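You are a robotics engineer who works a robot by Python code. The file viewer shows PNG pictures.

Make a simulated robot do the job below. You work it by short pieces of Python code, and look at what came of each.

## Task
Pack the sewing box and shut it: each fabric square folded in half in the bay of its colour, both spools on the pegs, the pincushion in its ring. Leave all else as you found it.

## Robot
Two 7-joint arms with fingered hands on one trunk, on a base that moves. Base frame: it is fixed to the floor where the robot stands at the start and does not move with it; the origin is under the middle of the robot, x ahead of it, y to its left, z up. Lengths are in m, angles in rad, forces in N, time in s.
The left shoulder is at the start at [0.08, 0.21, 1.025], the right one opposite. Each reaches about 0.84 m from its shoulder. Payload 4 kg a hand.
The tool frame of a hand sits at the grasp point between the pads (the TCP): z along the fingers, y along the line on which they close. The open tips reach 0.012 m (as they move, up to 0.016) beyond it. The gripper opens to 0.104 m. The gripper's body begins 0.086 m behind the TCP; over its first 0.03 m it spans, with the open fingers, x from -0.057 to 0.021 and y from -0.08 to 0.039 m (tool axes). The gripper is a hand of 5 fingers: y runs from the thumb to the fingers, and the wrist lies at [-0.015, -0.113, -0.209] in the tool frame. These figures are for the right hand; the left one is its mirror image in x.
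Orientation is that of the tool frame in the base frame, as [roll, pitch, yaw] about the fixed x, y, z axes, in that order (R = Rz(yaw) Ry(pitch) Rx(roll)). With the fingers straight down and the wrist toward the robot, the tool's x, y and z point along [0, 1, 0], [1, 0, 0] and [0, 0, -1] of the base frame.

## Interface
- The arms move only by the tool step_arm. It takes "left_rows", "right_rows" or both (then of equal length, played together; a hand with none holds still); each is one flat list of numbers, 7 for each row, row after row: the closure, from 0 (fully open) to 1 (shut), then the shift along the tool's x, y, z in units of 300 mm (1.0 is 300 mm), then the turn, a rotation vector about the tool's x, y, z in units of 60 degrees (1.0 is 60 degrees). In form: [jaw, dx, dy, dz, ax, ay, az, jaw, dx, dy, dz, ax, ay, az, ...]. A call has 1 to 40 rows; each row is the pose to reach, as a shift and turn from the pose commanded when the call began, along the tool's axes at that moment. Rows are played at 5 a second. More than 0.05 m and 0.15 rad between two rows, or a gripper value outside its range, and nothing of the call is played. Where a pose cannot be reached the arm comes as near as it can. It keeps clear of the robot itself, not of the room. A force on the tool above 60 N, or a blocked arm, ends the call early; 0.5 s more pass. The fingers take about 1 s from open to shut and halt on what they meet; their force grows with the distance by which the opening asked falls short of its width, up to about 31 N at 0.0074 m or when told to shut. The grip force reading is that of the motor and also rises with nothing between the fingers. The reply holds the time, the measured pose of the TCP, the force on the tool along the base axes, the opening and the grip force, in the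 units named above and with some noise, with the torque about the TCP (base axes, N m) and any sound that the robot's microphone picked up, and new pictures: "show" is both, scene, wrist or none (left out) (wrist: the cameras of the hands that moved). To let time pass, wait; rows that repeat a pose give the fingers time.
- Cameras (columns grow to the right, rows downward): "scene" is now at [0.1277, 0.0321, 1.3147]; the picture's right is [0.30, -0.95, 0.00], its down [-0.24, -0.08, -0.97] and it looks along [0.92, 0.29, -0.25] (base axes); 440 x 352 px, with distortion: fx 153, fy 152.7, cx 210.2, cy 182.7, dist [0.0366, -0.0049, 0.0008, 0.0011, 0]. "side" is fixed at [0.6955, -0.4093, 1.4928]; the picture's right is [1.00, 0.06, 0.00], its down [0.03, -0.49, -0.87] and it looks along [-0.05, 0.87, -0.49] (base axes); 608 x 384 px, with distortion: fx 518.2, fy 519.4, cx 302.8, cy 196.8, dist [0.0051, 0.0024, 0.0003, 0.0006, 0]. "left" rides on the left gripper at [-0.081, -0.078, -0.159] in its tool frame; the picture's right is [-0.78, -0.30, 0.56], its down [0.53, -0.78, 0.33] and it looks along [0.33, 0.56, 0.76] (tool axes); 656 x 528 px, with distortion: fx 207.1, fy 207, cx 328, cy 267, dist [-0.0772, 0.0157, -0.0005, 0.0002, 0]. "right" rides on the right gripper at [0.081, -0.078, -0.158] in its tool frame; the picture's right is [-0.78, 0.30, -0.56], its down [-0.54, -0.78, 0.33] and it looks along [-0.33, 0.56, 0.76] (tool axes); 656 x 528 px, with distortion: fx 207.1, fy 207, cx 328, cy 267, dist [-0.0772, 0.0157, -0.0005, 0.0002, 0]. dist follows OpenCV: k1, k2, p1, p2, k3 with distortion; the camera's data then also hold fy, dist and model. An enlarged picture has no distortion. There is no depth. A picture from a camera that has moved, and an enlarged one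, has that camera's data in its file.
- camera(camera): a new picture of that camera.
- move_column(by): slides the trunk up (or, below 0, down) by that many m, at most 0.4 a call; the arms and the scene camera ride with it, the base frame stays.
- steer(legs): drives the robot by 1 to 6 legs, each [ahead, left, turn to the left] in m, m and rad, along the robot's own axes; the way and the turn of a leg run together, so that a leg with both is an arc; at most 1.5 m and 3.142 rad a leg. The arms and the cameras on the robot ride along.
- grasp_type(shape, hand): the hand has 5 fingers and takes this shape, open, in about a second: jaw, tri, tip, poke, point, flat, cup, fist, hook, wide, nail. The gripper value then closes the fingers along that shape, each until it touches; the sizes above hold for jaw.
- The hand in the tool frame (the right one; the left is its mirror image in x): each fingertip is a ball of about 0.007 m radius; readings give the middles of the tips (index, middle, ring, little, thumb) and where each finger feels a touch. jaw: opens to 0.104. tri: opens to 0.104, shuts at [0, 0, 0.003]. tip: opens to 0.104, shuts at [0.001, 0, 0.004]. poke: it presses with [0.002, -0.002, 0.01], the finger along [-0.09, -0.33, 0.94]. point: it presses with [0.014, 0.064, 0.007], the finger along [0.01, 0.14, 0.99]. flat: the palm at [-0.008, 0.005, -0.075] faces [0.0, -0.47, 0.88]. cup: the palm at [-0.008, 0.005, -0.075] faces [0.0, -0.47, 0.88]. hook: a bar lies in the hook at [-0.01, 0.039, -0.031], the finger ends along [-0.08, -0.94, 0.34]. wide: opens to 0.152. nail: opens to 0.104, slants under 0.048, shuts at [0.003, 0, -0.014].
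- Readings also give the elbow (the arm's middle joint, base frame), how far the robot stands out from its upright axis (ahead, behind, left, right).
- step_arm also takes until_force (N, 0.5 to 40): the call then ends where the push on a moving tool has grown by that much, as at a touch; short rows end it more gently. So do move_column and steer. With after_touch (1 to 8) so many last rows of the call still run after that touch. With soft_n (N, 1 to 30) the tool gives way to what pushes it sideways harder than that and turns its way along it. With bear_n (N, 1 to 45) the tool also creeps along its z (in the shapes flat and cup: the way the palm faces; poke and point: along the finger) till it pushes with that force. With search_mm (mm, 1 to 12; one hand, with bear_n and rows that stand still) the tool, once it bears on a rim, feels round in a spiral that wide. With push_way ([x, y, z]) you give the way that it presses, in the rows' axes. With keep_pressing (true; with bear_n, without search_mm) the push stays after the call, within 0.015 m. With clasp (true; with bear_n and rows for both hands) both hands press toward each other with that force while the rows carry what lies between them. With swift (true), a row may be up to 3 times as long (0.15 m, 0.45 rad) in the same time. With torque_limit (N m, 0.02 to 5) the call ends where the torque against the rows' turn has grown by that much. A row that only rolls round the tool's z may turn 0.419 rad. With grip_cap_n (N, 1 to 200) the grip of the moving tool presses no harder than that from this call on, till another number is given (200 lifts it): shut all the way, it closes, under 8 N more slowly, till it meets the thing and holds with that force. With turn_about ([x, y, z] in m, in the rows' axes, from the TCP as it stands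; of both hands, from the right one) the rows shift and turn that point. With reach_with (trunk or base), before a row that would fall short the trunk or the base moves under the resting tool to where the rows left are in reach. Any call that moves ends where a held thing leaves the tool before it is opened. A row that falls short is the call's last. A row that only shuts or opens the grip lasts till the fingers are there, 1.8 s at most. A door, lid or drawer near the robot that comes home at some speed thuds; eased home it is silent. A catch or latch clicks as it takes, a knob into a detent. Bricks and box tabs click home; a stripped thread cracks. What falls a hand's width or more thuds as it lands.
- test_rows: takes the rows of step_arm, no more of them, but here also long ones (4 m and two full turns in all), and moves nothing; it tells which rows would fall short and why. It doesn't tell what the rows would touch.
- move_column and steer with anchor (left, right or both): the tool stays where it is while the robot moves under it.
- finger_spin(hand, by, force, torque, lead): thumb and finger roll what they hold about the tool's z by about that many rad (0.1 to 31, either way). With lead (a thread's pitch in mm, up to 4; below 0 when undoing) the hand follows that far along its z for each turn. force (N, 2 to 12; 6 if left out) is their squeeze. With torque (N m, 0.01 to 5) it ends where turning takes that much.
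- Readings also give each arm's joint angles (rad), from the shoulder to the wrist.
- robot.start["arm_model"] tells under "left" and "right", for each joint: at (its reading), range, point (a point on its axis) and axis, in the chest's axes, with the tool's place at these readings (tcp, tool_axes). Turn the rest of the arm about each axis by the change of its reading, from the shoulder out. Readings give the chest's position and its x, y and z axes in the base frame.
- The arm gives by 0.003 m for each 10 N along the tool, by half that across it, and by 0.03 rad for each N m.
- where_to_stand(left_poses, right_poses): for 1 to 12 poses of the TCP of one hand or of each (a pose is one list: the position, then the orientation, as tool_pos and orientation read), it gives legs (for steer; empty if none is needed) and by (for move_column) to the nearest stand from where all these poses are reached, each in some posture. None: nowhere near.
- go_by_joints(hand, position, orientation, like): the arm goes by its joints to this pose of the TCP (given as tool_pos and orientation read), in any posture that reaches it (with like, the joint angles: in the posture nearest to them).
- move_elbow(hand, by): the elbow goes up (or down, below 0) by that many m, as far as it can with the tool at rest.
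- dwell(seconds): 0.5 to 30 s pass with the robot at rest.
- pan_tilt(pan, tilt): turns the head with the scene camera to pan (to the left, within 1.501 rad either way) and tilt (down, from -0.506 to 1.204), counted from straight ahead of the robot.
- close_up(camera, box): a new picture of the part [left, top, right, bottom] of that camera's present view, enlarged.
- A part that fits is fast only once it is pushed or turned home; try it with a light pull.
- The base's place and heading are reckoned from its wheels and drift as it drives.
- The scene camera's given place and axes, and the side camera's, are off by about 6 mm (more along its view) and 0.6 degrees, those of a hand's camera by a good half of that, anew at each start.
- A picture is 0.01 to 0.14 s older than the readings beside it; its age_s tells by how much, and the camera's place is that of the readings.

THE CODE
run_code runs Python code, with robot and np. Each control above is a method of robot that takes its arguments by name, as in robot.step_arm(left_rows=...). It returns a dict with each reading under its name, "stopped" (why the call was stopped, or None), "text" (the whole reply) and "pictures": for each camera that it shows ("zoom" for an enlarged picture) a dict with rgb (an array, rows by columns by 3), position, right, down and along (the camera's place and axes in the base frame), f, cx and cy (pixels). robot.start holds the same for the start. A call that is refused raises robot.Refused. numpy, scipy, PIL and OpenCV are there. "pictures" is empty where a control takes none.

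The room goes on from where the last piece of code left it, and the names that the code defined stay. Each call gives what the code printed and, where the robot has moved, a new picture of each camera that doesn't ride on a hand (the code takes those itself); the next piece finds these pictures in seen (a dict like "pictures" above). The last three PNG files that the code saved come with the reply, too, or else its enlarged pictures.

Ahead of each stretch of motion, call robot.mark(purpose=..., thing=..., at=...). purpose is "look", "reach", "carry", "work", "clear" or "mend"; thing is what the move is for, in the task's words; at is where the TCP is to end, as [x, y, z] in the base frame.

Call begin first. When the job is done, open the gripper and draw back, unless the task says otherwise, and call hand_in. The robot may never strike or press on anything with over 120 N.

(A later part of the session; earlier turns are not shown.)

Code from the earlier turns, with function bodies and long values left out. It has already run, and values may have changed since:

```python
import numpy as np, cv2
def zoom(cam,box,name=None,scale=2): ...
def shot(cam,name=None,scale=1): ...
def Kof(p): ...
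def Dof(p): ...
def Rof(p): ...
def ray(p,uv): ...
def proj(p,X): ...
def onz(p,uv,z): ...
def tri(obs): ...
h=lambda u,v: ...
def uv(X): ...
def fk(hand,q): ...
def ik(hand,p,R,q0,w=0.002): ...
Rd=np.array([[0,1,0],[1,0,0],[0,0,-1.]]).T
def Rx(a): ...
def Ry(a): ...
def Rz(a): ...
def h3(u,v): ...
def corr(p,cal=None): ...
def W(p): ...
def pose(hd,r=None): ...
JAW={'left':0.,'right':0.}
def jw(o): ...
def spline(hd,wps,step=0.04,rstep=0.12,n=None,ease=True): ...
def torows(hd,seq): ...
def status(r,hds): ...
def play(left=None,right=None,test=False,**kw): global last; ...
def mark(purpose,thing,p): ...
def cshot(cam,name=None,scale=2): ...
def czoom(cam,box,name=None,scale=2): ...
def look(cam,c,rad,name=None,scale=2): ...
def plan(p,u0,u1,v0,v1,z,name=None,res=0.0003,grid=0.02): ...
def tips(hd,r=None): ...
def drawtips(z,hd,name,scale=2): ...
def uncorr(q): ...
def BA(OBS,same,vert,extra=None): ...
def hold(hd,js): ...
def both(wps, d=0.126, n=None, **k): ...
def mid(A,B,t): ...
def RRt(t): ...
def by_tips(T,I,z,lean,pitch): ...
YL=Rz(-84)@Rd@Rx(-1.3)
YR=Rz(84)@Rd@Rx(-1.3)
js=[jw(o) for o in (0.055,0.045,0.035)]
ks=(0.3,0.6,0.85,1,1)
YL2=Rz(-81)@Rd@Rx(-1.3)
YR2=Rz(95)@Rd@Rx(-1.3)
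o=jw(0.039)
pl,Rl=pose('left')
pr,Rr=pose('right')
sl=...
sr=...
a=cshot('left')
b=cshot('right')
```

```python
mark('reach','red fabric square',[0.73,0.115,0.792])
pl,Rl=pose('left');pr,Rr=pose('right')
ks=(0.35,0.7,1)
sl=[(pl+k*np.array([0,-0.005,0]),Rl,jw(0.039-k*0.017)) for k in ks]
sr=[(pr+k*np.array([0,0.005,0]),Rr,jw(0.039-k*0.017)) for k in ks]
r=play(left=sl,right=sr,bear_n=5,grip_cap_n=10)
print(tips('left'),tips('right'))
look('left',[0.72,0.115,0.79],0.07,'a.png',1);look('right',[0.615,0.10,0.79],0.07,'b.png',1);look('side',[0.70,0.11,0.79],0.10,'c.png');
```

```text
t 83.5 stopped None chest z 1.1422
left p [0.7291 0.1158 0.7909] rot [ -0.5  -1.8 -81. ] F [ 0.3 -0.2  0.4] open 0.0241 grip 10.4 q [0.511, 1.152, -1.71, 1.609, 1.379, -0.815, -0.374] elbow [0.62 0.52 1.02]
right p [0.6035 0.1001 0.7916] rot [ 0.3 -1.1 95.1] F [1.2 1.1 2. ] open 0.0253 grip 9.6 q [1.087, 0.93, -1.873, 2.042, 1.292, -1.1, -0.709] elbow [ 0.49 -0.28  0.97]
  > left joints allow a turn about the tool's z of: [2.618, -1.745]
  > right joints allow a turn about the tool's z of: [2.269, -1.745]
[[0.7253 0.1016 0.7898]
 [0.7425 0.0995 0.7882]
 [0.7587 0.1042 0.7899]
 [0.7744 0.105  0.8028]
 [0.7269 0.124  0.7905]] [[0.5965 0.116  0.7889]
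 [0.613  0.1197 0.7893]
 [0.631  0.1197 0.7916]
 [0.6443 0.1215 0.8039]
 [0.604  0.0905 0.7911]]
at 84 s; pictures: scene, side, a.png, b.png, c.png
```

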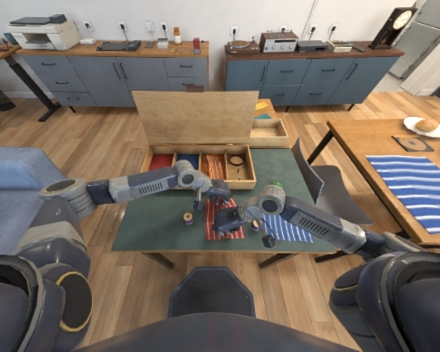

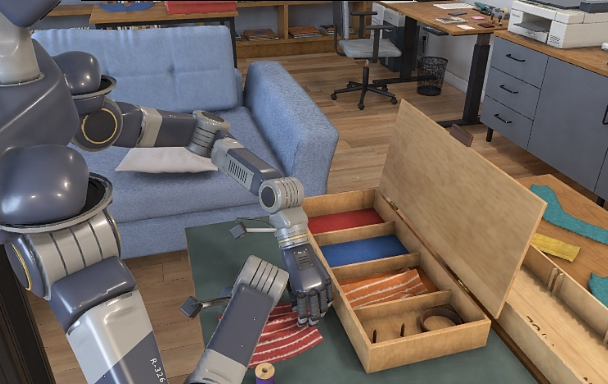

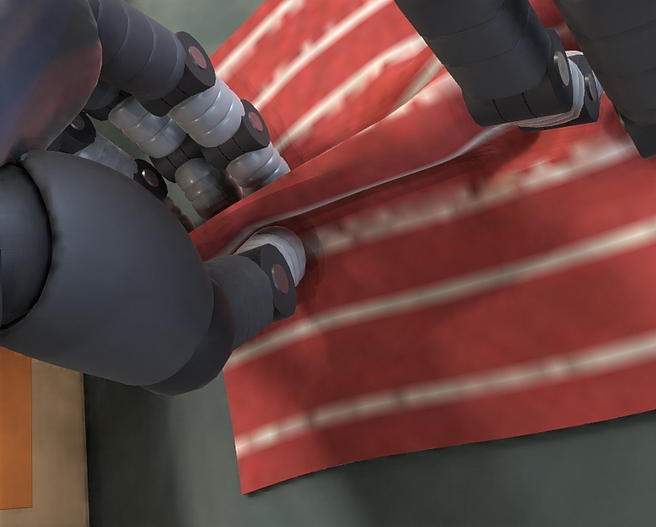

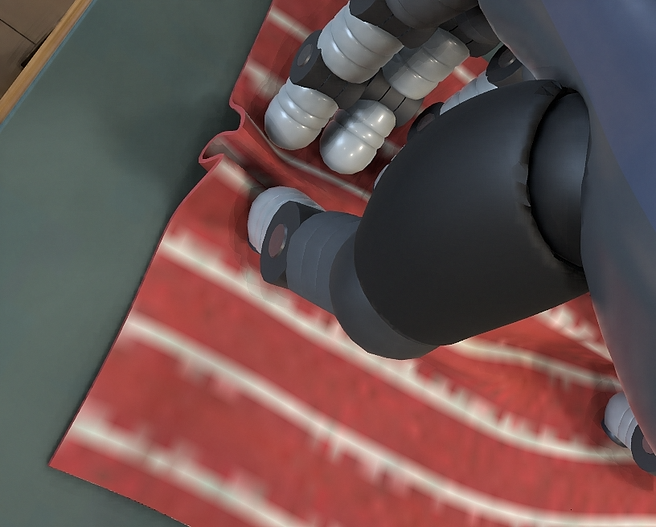

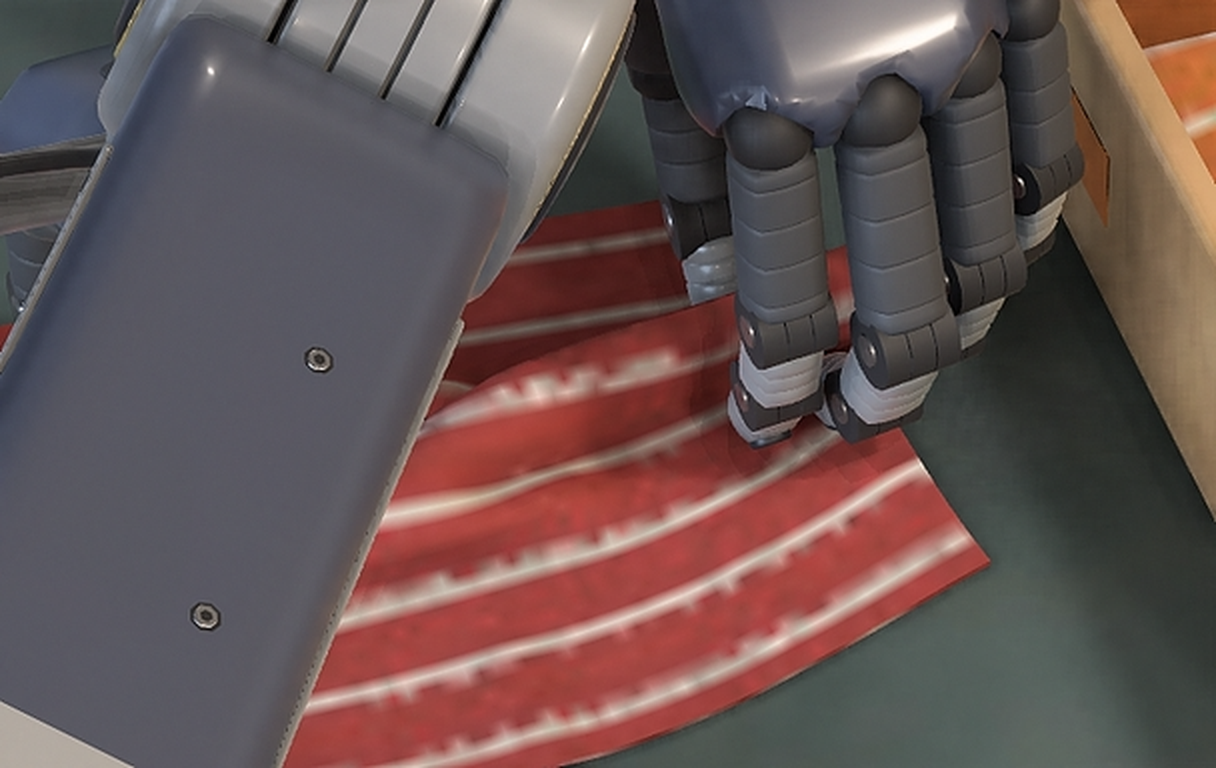

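```python
look('right',[0.595,0.10,0.79],0.035,'a.png',2);look('scene',[0.61,0.10,0.79],0.075,'b.png',3);look('left',[0.66,0.11,0.79],0.06,'c.png',1);
```

```text
at 84 s; pictures: a.png, b.png, c.png
```

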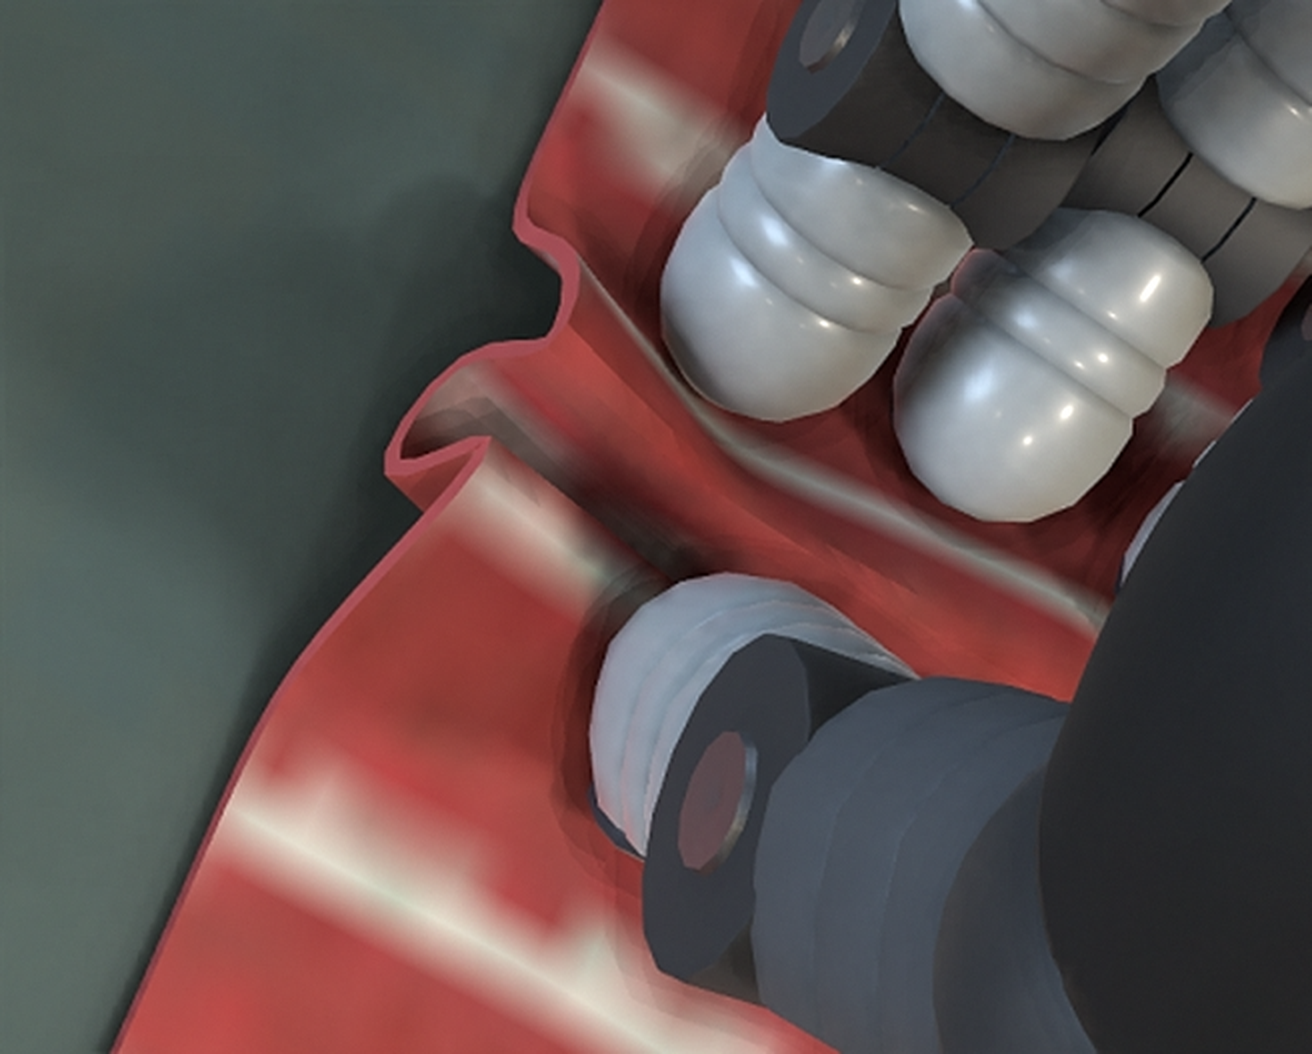

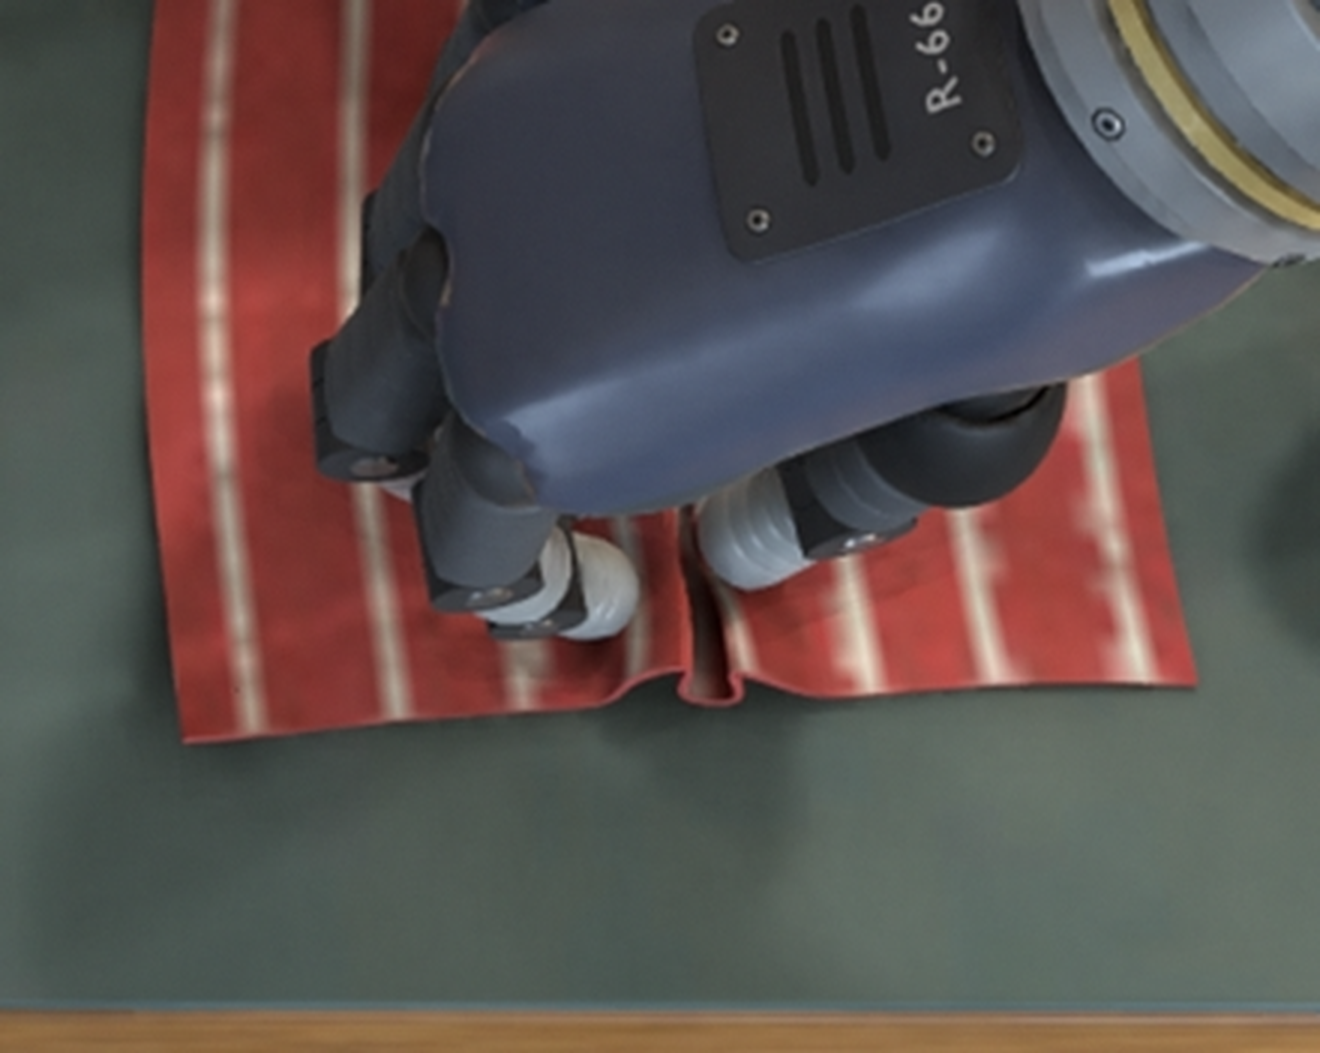

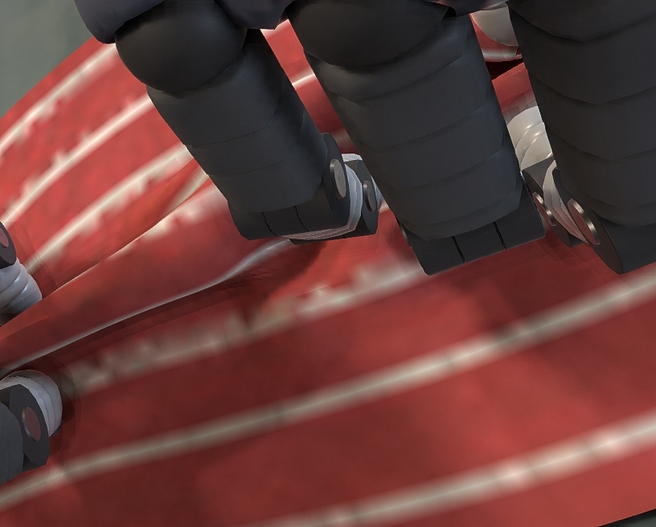

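```python
js=[jw(o) for o in (0.012,0.004,0.004)]
r=play(left=hold('left',js),right=hold('right',js),bear_n=3,grip_cap_n=8)
print(np.array(r['left_fingertips']),np.array(r['right_fingertips']))
mark('work','red fabric square',[0.731,0.112,0.87])
sl=spline('left',[([0.729,0.115,0.81],YL2,None),([0.731,0.112,0.87],YL2,None)],n=8)
sr=spline('right',[([0.604,0.101,0.81],YR2,None),([0.604,0.106,0.87],mid(YR2,YR,.5),None)],n=8)
r=play(left=sl,right=sr)
print(np.array(r['left_fingertips']),np.array(r['right_fingertips']))
look('left',[0.69,0.11,0.84],0.10,'a.png',1);look('right',[0.64,0.11,0.84],0.09,'b.png',1);look('side',[0.68,0.11,0.83],0.13,'c.png');
```

```text
t 85.6 stopped None chest z 1.1423
left p [0.7292 0.115  0.7914] rot [ -0.4  -1.8 -81.2] F [ 0.5 -1.6  3.7] open 0.0103 grip 7.7 q [0.51, 1.15, -1.709, 1.609, 1.377, -0.815, -0.372] elbow [0.62 0.52 1.02]
right p [0.6039 0.0998 0.7916] rot [ 0.3 -1.1 95.1] F [1.1 1.5 1.9] open 0.0122 grip 8.1 q [1.086, 0.93, -1.871, 2.042, 1.292, -1.101, -0.707] elbow [ 0.49 -0.28  0.97]
  > left_mean force: [0.18, -0.45, 2.29]
  > right_mean force: [-0.25, 0.66, 1.97]
  > left joints allow a turn about the tool's z of: [2.618, -1.745]
  > right joints allow a turn about the tool's z of: [2.269, -1.745]
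[[-0.0056  0.0103  0.0031]
 [ 0.0105  0.0109  0.0031]
 [ 0.027   0.0076  0.    ]
 [ 0.0427  0.01   -0.0116]
 [-0.0012 -0.005   0.0002]] [[ 0.0056  0.0089  0.003 ]
 [-0.0118  0.0116  0.0036]
 [-0.0279  0.0088  0.0005]
 [-0.0433  0.0105 -0.012 ]
 [ 0.0005 -0.0054 -0.0006]]
t 87.7 stopped None chest z 1.1457
left p [0.731  0.1117 0.8683] rot [  0.2  -1.  -80.5] F [-1.   0.1 -0.1] open 0.007 grip 8.3 q [0.487, 1.292, -1.576, 1.7, 1.44, -0.951, -0.251] elbow [0.63 0.52 1.06]
right p [0.6035 0.1062 0.8693] rot [ 0.1 -1.2 89.2] F [-0.3  0.1  0. ] open 0.0071 grip 7.8 q [0.997, 1.016, -1.632, 2.197, 1.335, -1.223, -0.41] elbow [ 0.52 -0.28  0.99]
  > left joints allow a turn about the tool's z of: [2.793, -1.745]
  > right joints allow a turn about the tool's z of: [1.396, -1.745]
[[-0.0058  0.0093  0.0038]
 [ 0.0106  0.0081  0.0027]
 [ 0.0267  0.0053 -0.0001]
 [ 0.0418  0.0081 -0.0118]
 [-0.0012 -0.005   0.0002]] [[ 0.0065  0.0081  0.0025]
 [-0.0113  0.0091  0.0027]
 [-0.0288  0.0049 -0.0001]
 [-0.0427  0.0061 -0.0126]
 [ 0.0016 -0.0049  0.001 ]]
at 88 s; pictures: scene, side, a.png, b.png, c.png
```

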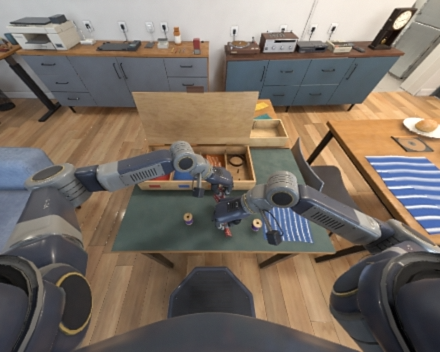

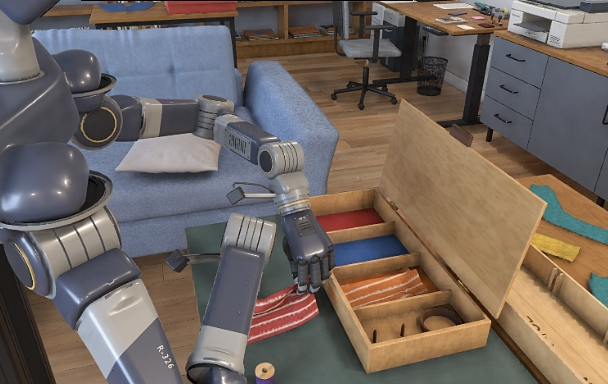

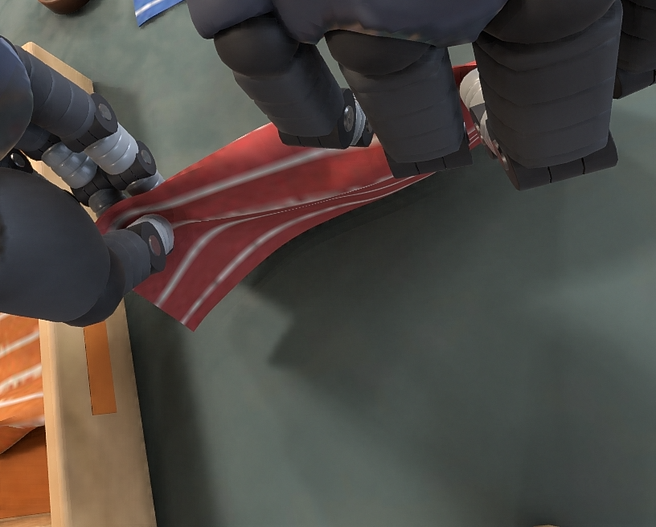

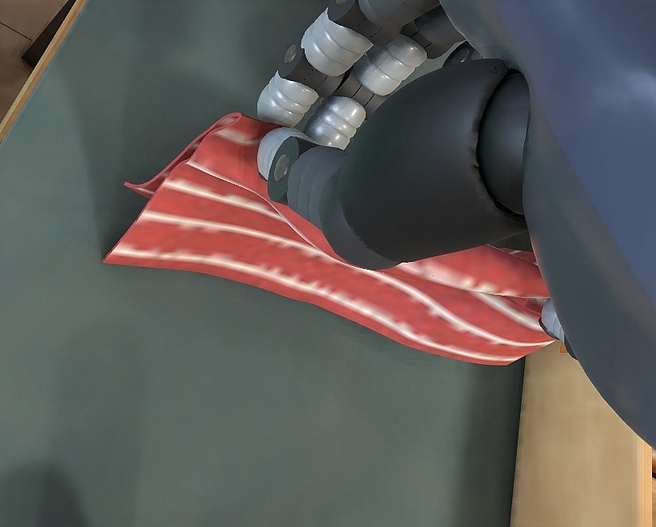

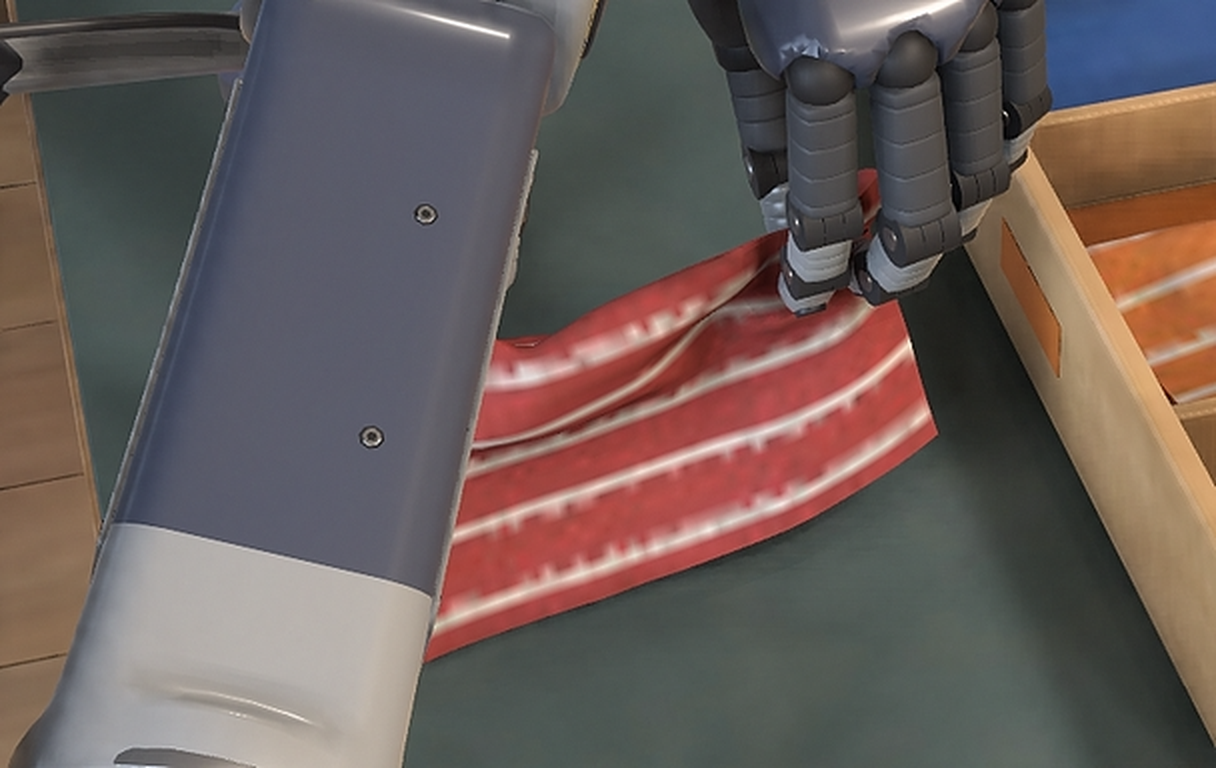

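```python
ra=look('right',[0.60,0.105,0.84],0.055,'a.png',2);sb=look('scene',[0.60,0.105,0.83],0.07,'b.png',3);lc=look('left',[0.73,0.115,0.85],0.05,'c.png',2);
```

```text
at 88 s; pictures: a.png, b.png, c.png
```

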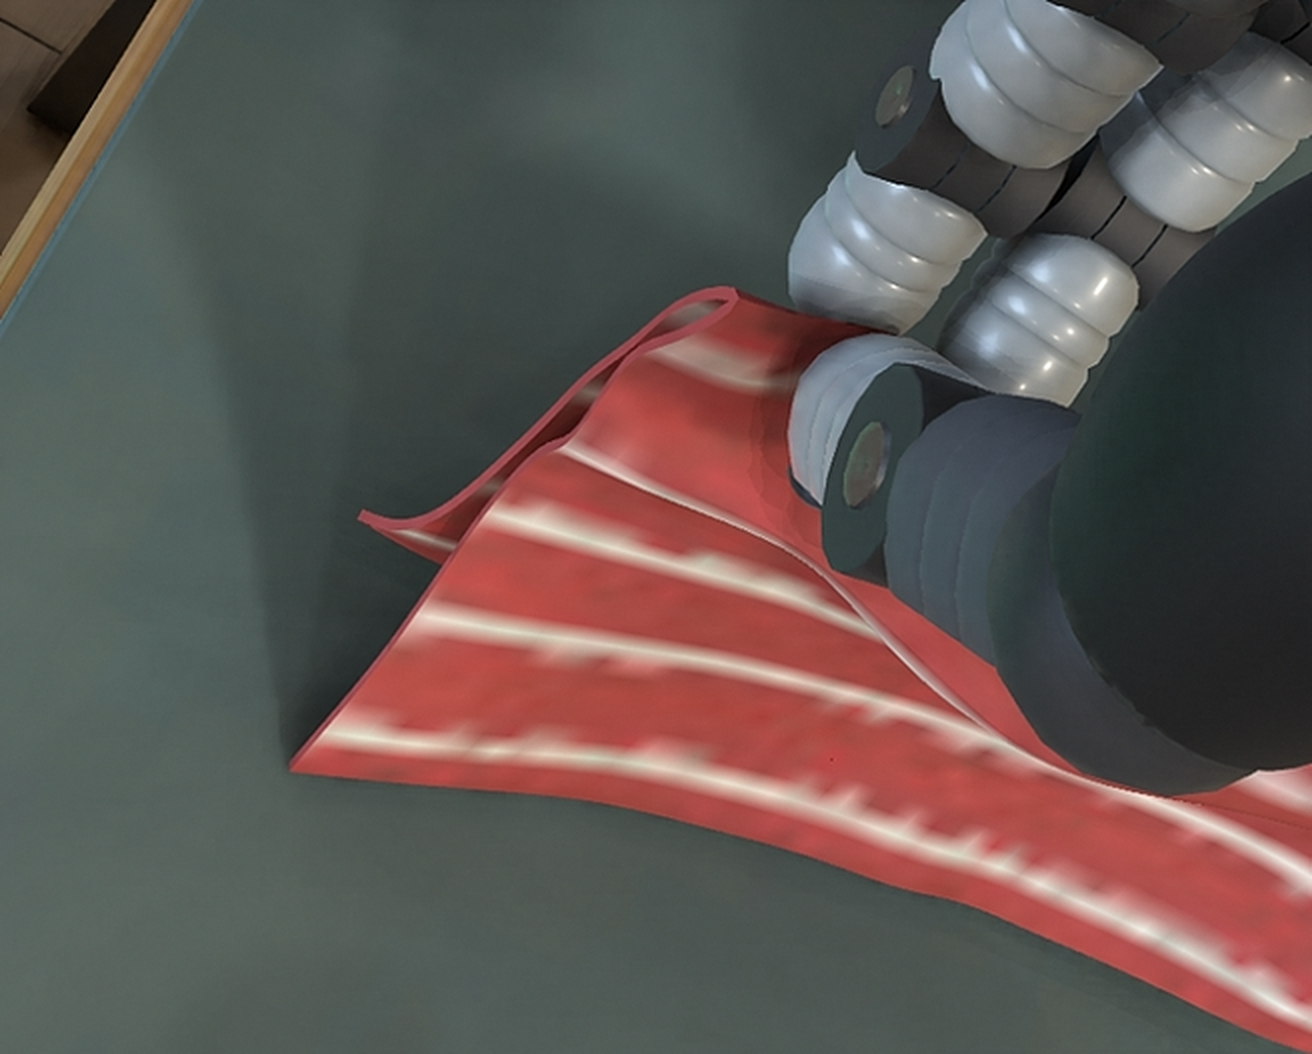

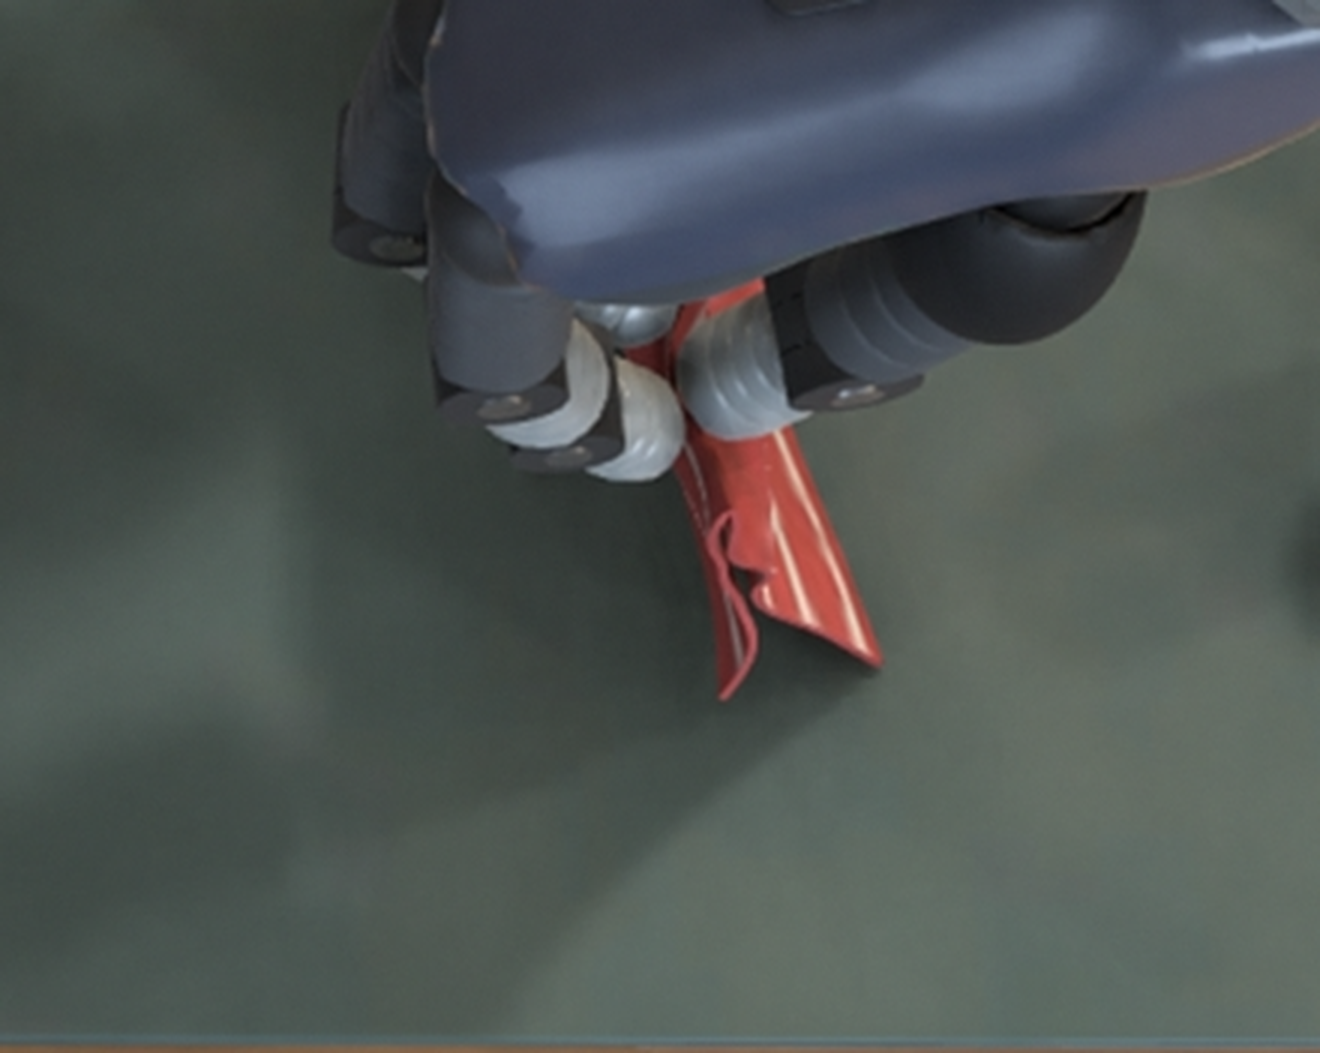

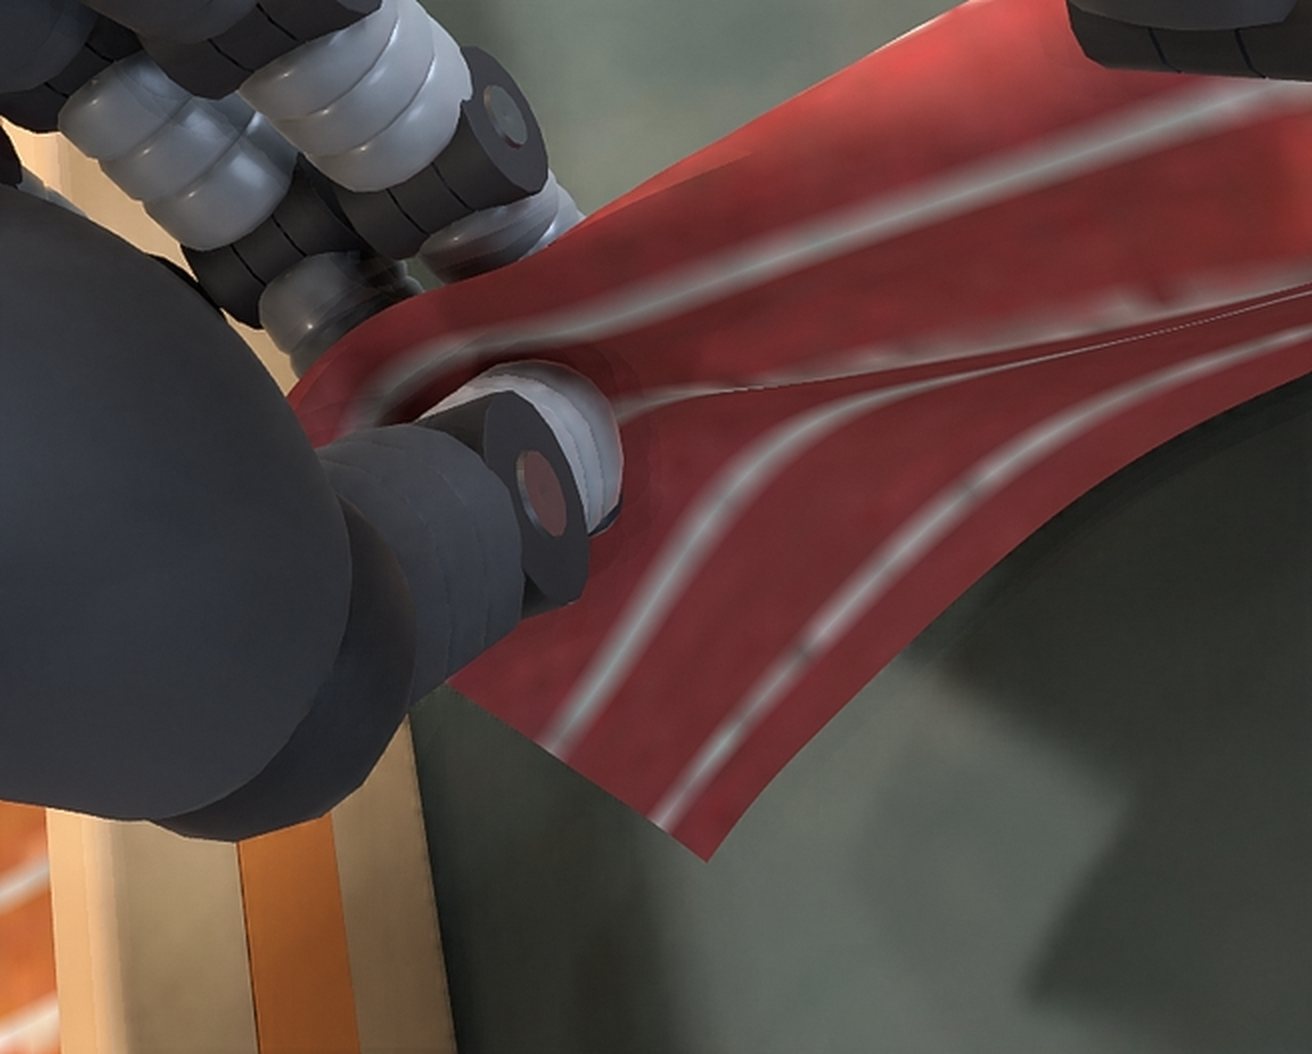

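```python
RL3=Rx(-4)@Ry(-8)@Rz(-76)@Rd;RR3=Rx(12)@Rz(80)@Rd
pl,Rl=pose('left');pr,Rr=pose('right')
wp=[(0.612,0.125,0.94,mid(Rl,RL3,.1),mid(Rr,RR3,.1),None),(0.70,0.23,0.968,mid(Rl,RL3,.5),mid(Rr,RR3,.5),None),(0.835,0.36,0.962,RL3,RR3,None),(0.855,0.376,0.935,RL3,RR3,None),(0.854,0.372,0.903,RL3,RR3,None)]
S=both(wp,d=0.125,step=0.026)
play(**both(wp+[(0.848,0.427,0.80,RL3,RR3,None)],d=0.125,step=0.026),test=True)
mark('carry','red fabric square',[0.979,0.372,0.903])
r=play(**S)
print(np.array(r['left_fingertips'])[[0,1,4]],np.array(r['right_fingertips'])[[0,1,4]])
look('left',[0.93,0.37,0.84],0.12,'a.png',1);look('right',[0.88,0.37,0.84],0.11,'b.png',1);look('side',[0.92,0.37,0.84],0.15,'c.png');
```

```text
25 rows: every row is in reach
left fingertips at the last pose, as now bent (base frame): [[0.78, 0.713, 0.796], [0.794, 0.722, 0.799], [0.804, 0.735, 0.804], [0.816, 0.741, 0.818], [0.776, 0.727, 0.798]]
right fingertips at the last pose, as now bent (base frame): [[0.652, 0.69, 0.8], [0.668, 0.693, 0.799], [0.686, 0.692, 0.801], [0.701, 0.694, 0.813], [0.659, 0.678, 0.799]]
t 93.3 stopped None chest z 1.1419
left p [0.9792 0.3721 0.9039] rot [  6.8  -5.7 -76.2] F [ 0.7 -0.9  0.6] open 0.007 grip 7.8 q [0.506, 1.396, -1.216, 0.578, 1.881, -1.326, -1.417] elbow [0.64 0.52 1.08]
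right p [0.8537 0.3737 0.9044] rot [  1.9 -12.   79.9] F [ 0.6  1.5 -0.2] open 0.0066 grip 8.0 q [-0.155, 1.271, -1.129, 0.84, 1.532, -0.948, -0.614] elbow [ 0.67 -0.03  1.04]
  > left joints allow a turn about the tool's z of: [0.175, -1.92]
  > right joints allow a turn about the tool's z of: [2.269, -0.524]
[[-0.0058  0.0093  0.0038]
 [ 0.0106  0.0081  0.0027]
 [-0.0012 -0.005   0.0002]] [[ 0.0065  0.0081  0.0025]
 [-0.0107  0.0082  0.0031]
 [ 0.0016 -0.0049  0.001 ]]
at 93 s; pictures: scene, side, a.png, b.png, c.png
```

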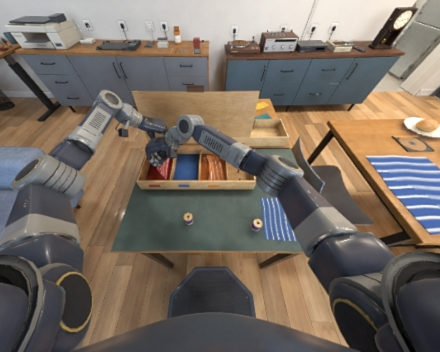

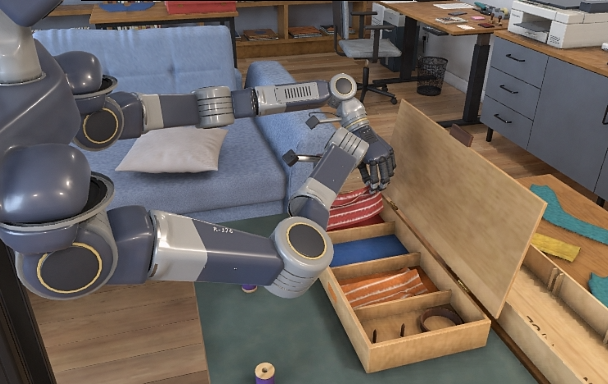

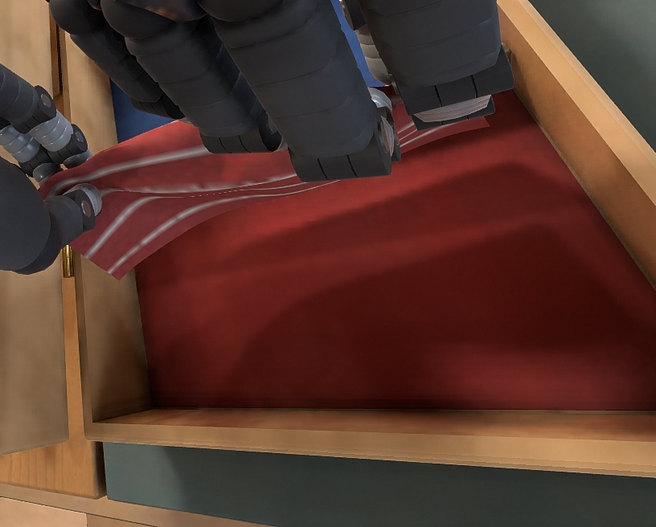

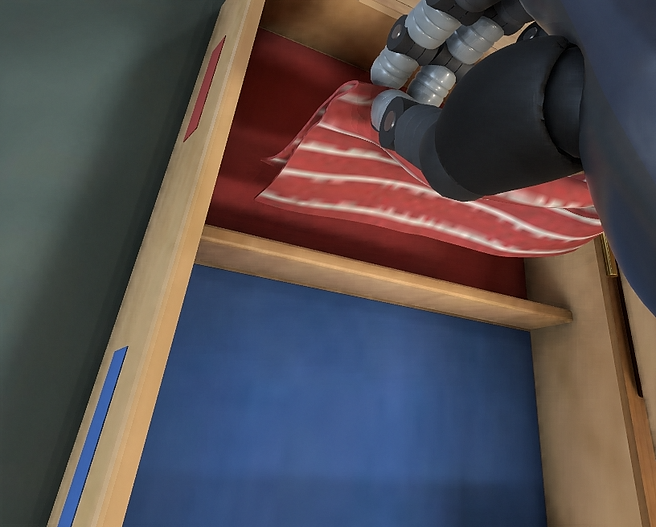

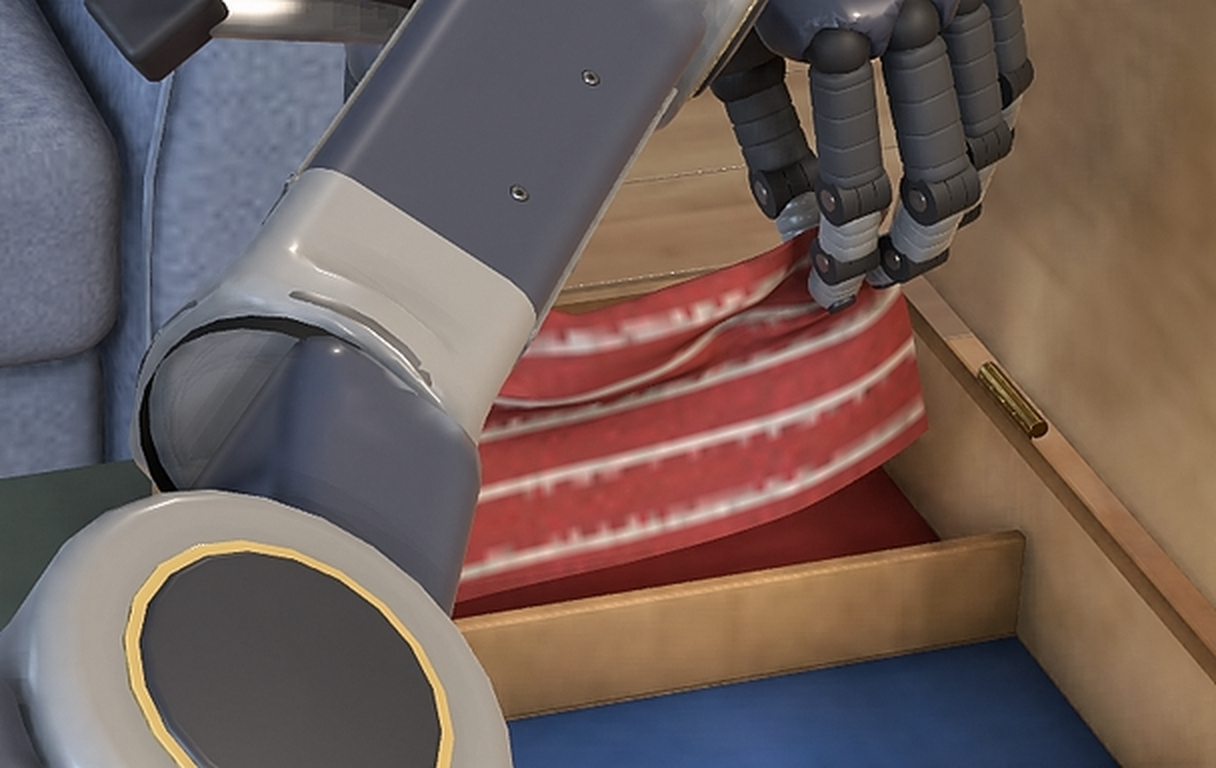

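```python
mark('carry','red fabric square',[0.974,0.419,0.80])
near=[(0.853,0.362,0.883),(0.852,0.360,0.867),(0.851,0.375,0.850),(0.85,0.395,0.832),(0.849,0.413,0.814),(0.848,0.425,0.801)]
far=[(0.978,0.362,0.877),(0.977,0.359,0.858),(0.976,0.373,0.843),(0.975,0.391,0.827),(0.974,0.407,0.812),(0.973,0.418,0.801)]
sl=spline('left',[(p,RL3,None) for p in far],n=12);sr=spline('right',[(p,RR3,None) for p in near],n=12)
r=play(left=sl,right=sr)
look('left',[0.93,0.40,0.80],0.11,'a.png',1);look('right',[0.89,0.39,0.80],0.10,'b.png',1);look('side',[0.92,0.39,0.81],0.14,'c.png');
```

```text
t 96.4 stopped None chest z 1.1454
left p [0.9751 0.416  0.8016] rot [  6.6  -6.2 -76.3] F [0.  0.1 0.8] open 0.007 grip 8.2 q [0.436, 1.265, -1.145, 0.257, 1.866, -1.314, -1.752] elbow [0.64 0.5  1.05]
right p [0.8475 0.4224 0.8006] rot [  1.9 -12.   79.9] F [-0.2  0.1 -0.2] open 0.0066 grip 8.0 q [-0.408, 1.162, -1.054, 0.464, 1.602, -0.777, -0.895] elbow [0.65 0.04 1.02]
  > left joints allow a turn about the tool's z of: [0.0, -0.873]
  > right joints allow a turn about the tool's z of: [0.175, -0.175]
at 96 s; pictures: scene, side, a.png, b.png, c.png
```

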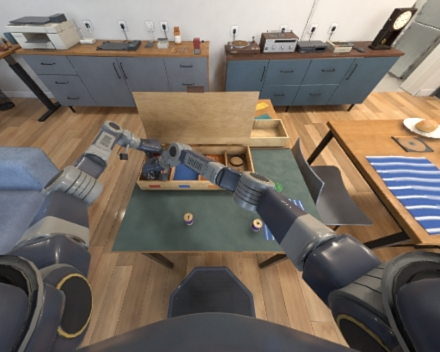

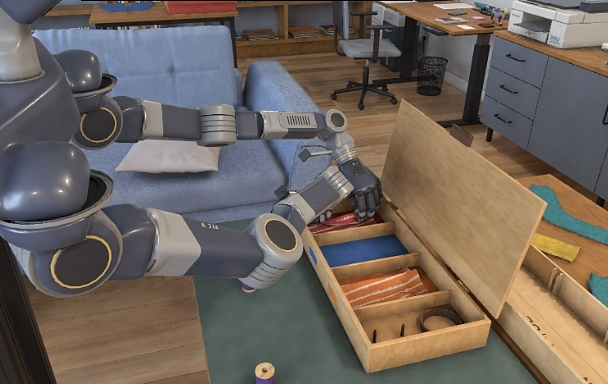

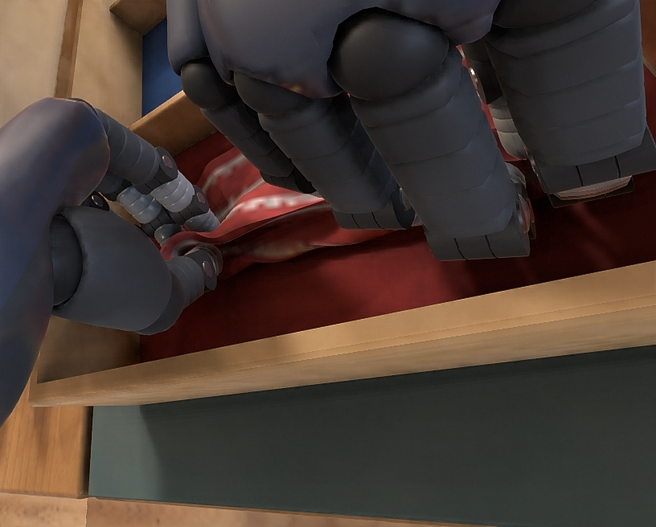

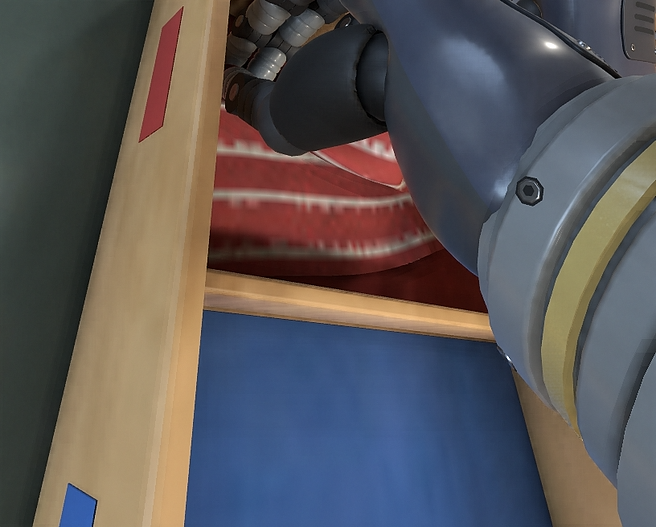

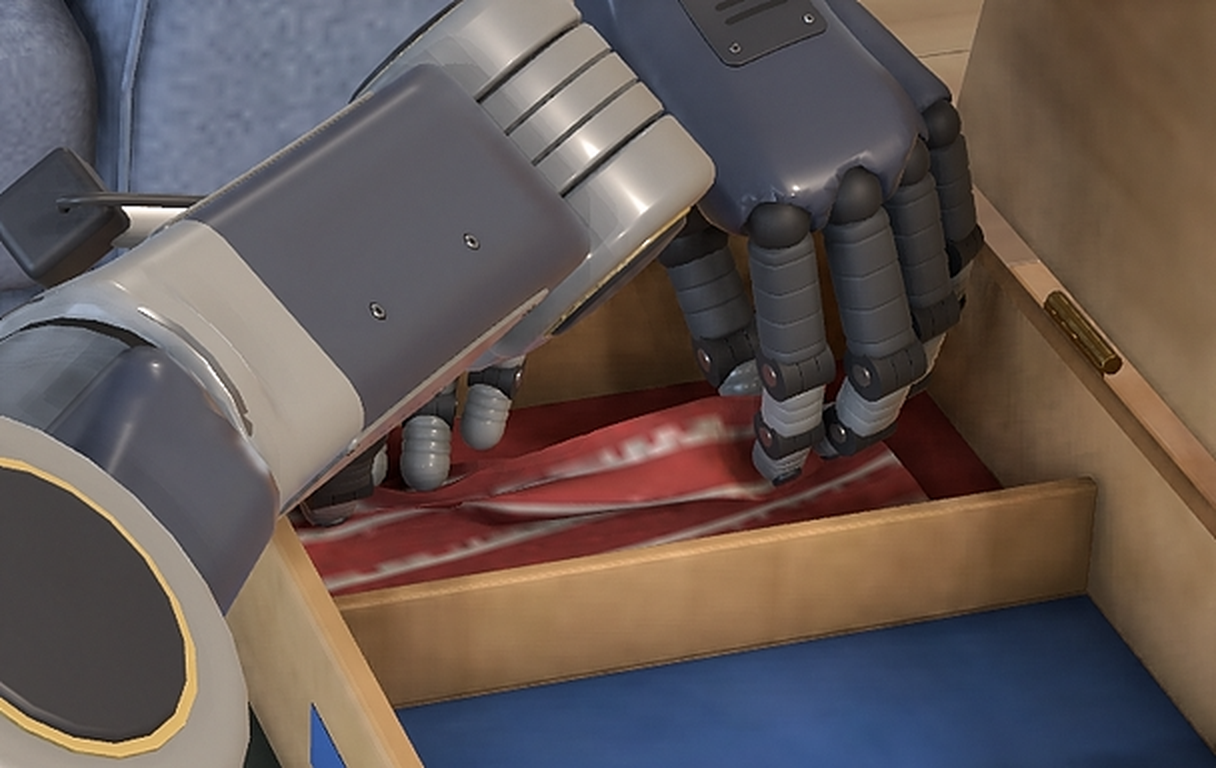

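```python
mark('clear','red fabric square',[0.90,0.40,0.95])
def RLt(t):return Rx(t)@Ry(-8)@Rz(-76)@Rd
sl=[([0.974,0.417,0.802],RLt(-1),jw(0.012)),([0.974,0.420,0.804],RLt(4),jw(0.014)),([0.974,0.426,0.808],RLt(9),jw(0.014)),([0.973,0.432,0.814],RLt(11),jw(0.014)),([0.972,0.436,0.828],RLt(11),jw(0.016)),([0.968,0.436,0.852],RLt(9),jw(0.02)),([0.955,0.43,0.885],RLt(6),jw(0.026)),([0.935,0.42,0.92],RLt(3),jw(0.034)),([0.91,0.405,0.945],RLt(0),jw(0.04)),([0.90,0.40,0.952],RLt(0),jw(0.044))]
sr=[([0.848,0.421,0.802],RRt(12),jw(0.012)),([0.848,0.420,0.806],RRt(12),jw(0.016)),([0.848,0.419,0.814],RRt(12),jw(0.018)),([0.848,0.418,0.828],RRt(11),jw(0.02)),([0.847,0.412,0.85],RRt(9),jw(0.022)),([0.838,0.395,0.875],RRt(7),jw(0.026)),([0.815,0.365,0.898],RRt(5),jw(0.03)),([0.785,0.33,0.912],RRt(3),jw(0.034)),([0.755,0.295,0.918],RRt(1),jw(0.04)),([0.745,0.283,0.92],RRt(0),jw(0.044))]
r=play(left=sl,right=sr)
a=look('left',[0.92,0.40,0.79],0.125,'a.png',2);plan(a,0.80,1.05,0.32,0.49,0.789,'b.png',res=0.00025);c=look('side',[0.92,0.40,0.80],0.12,'c.png');
```

```text
t 98.9 stopped None chest z 1.1431
left p [0.8996 0.4002 0.9515] rot [  8.2  -1.7 -76. ] F [-0.7  0.2  0.2] open 0.0423 grip 0.1 q [0.831, 1.414, -1.253, 1.119, 1.827, -1.351, -1.15] elbow [0.57 0.59 1.09]
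right p [0.7453 0.2849 0.9209] rot [ 0.1  0.3 79.8] F [0.9 0.1 0.9] open 0.0416 grip 0.0 q [0.148, 1.316, -1.326, 1.494, 1.356, -1.147, -0.108] elbow [ 0.68 -0.12  1.06]
  > left joints allow a turn about the tool's z of: [1.222, -4.189]
  > right joints allow a turn about the tool's z of: [3.142, -1.745]
at 99 s; pictures: scene, side, a.png, b.png, c.png
```

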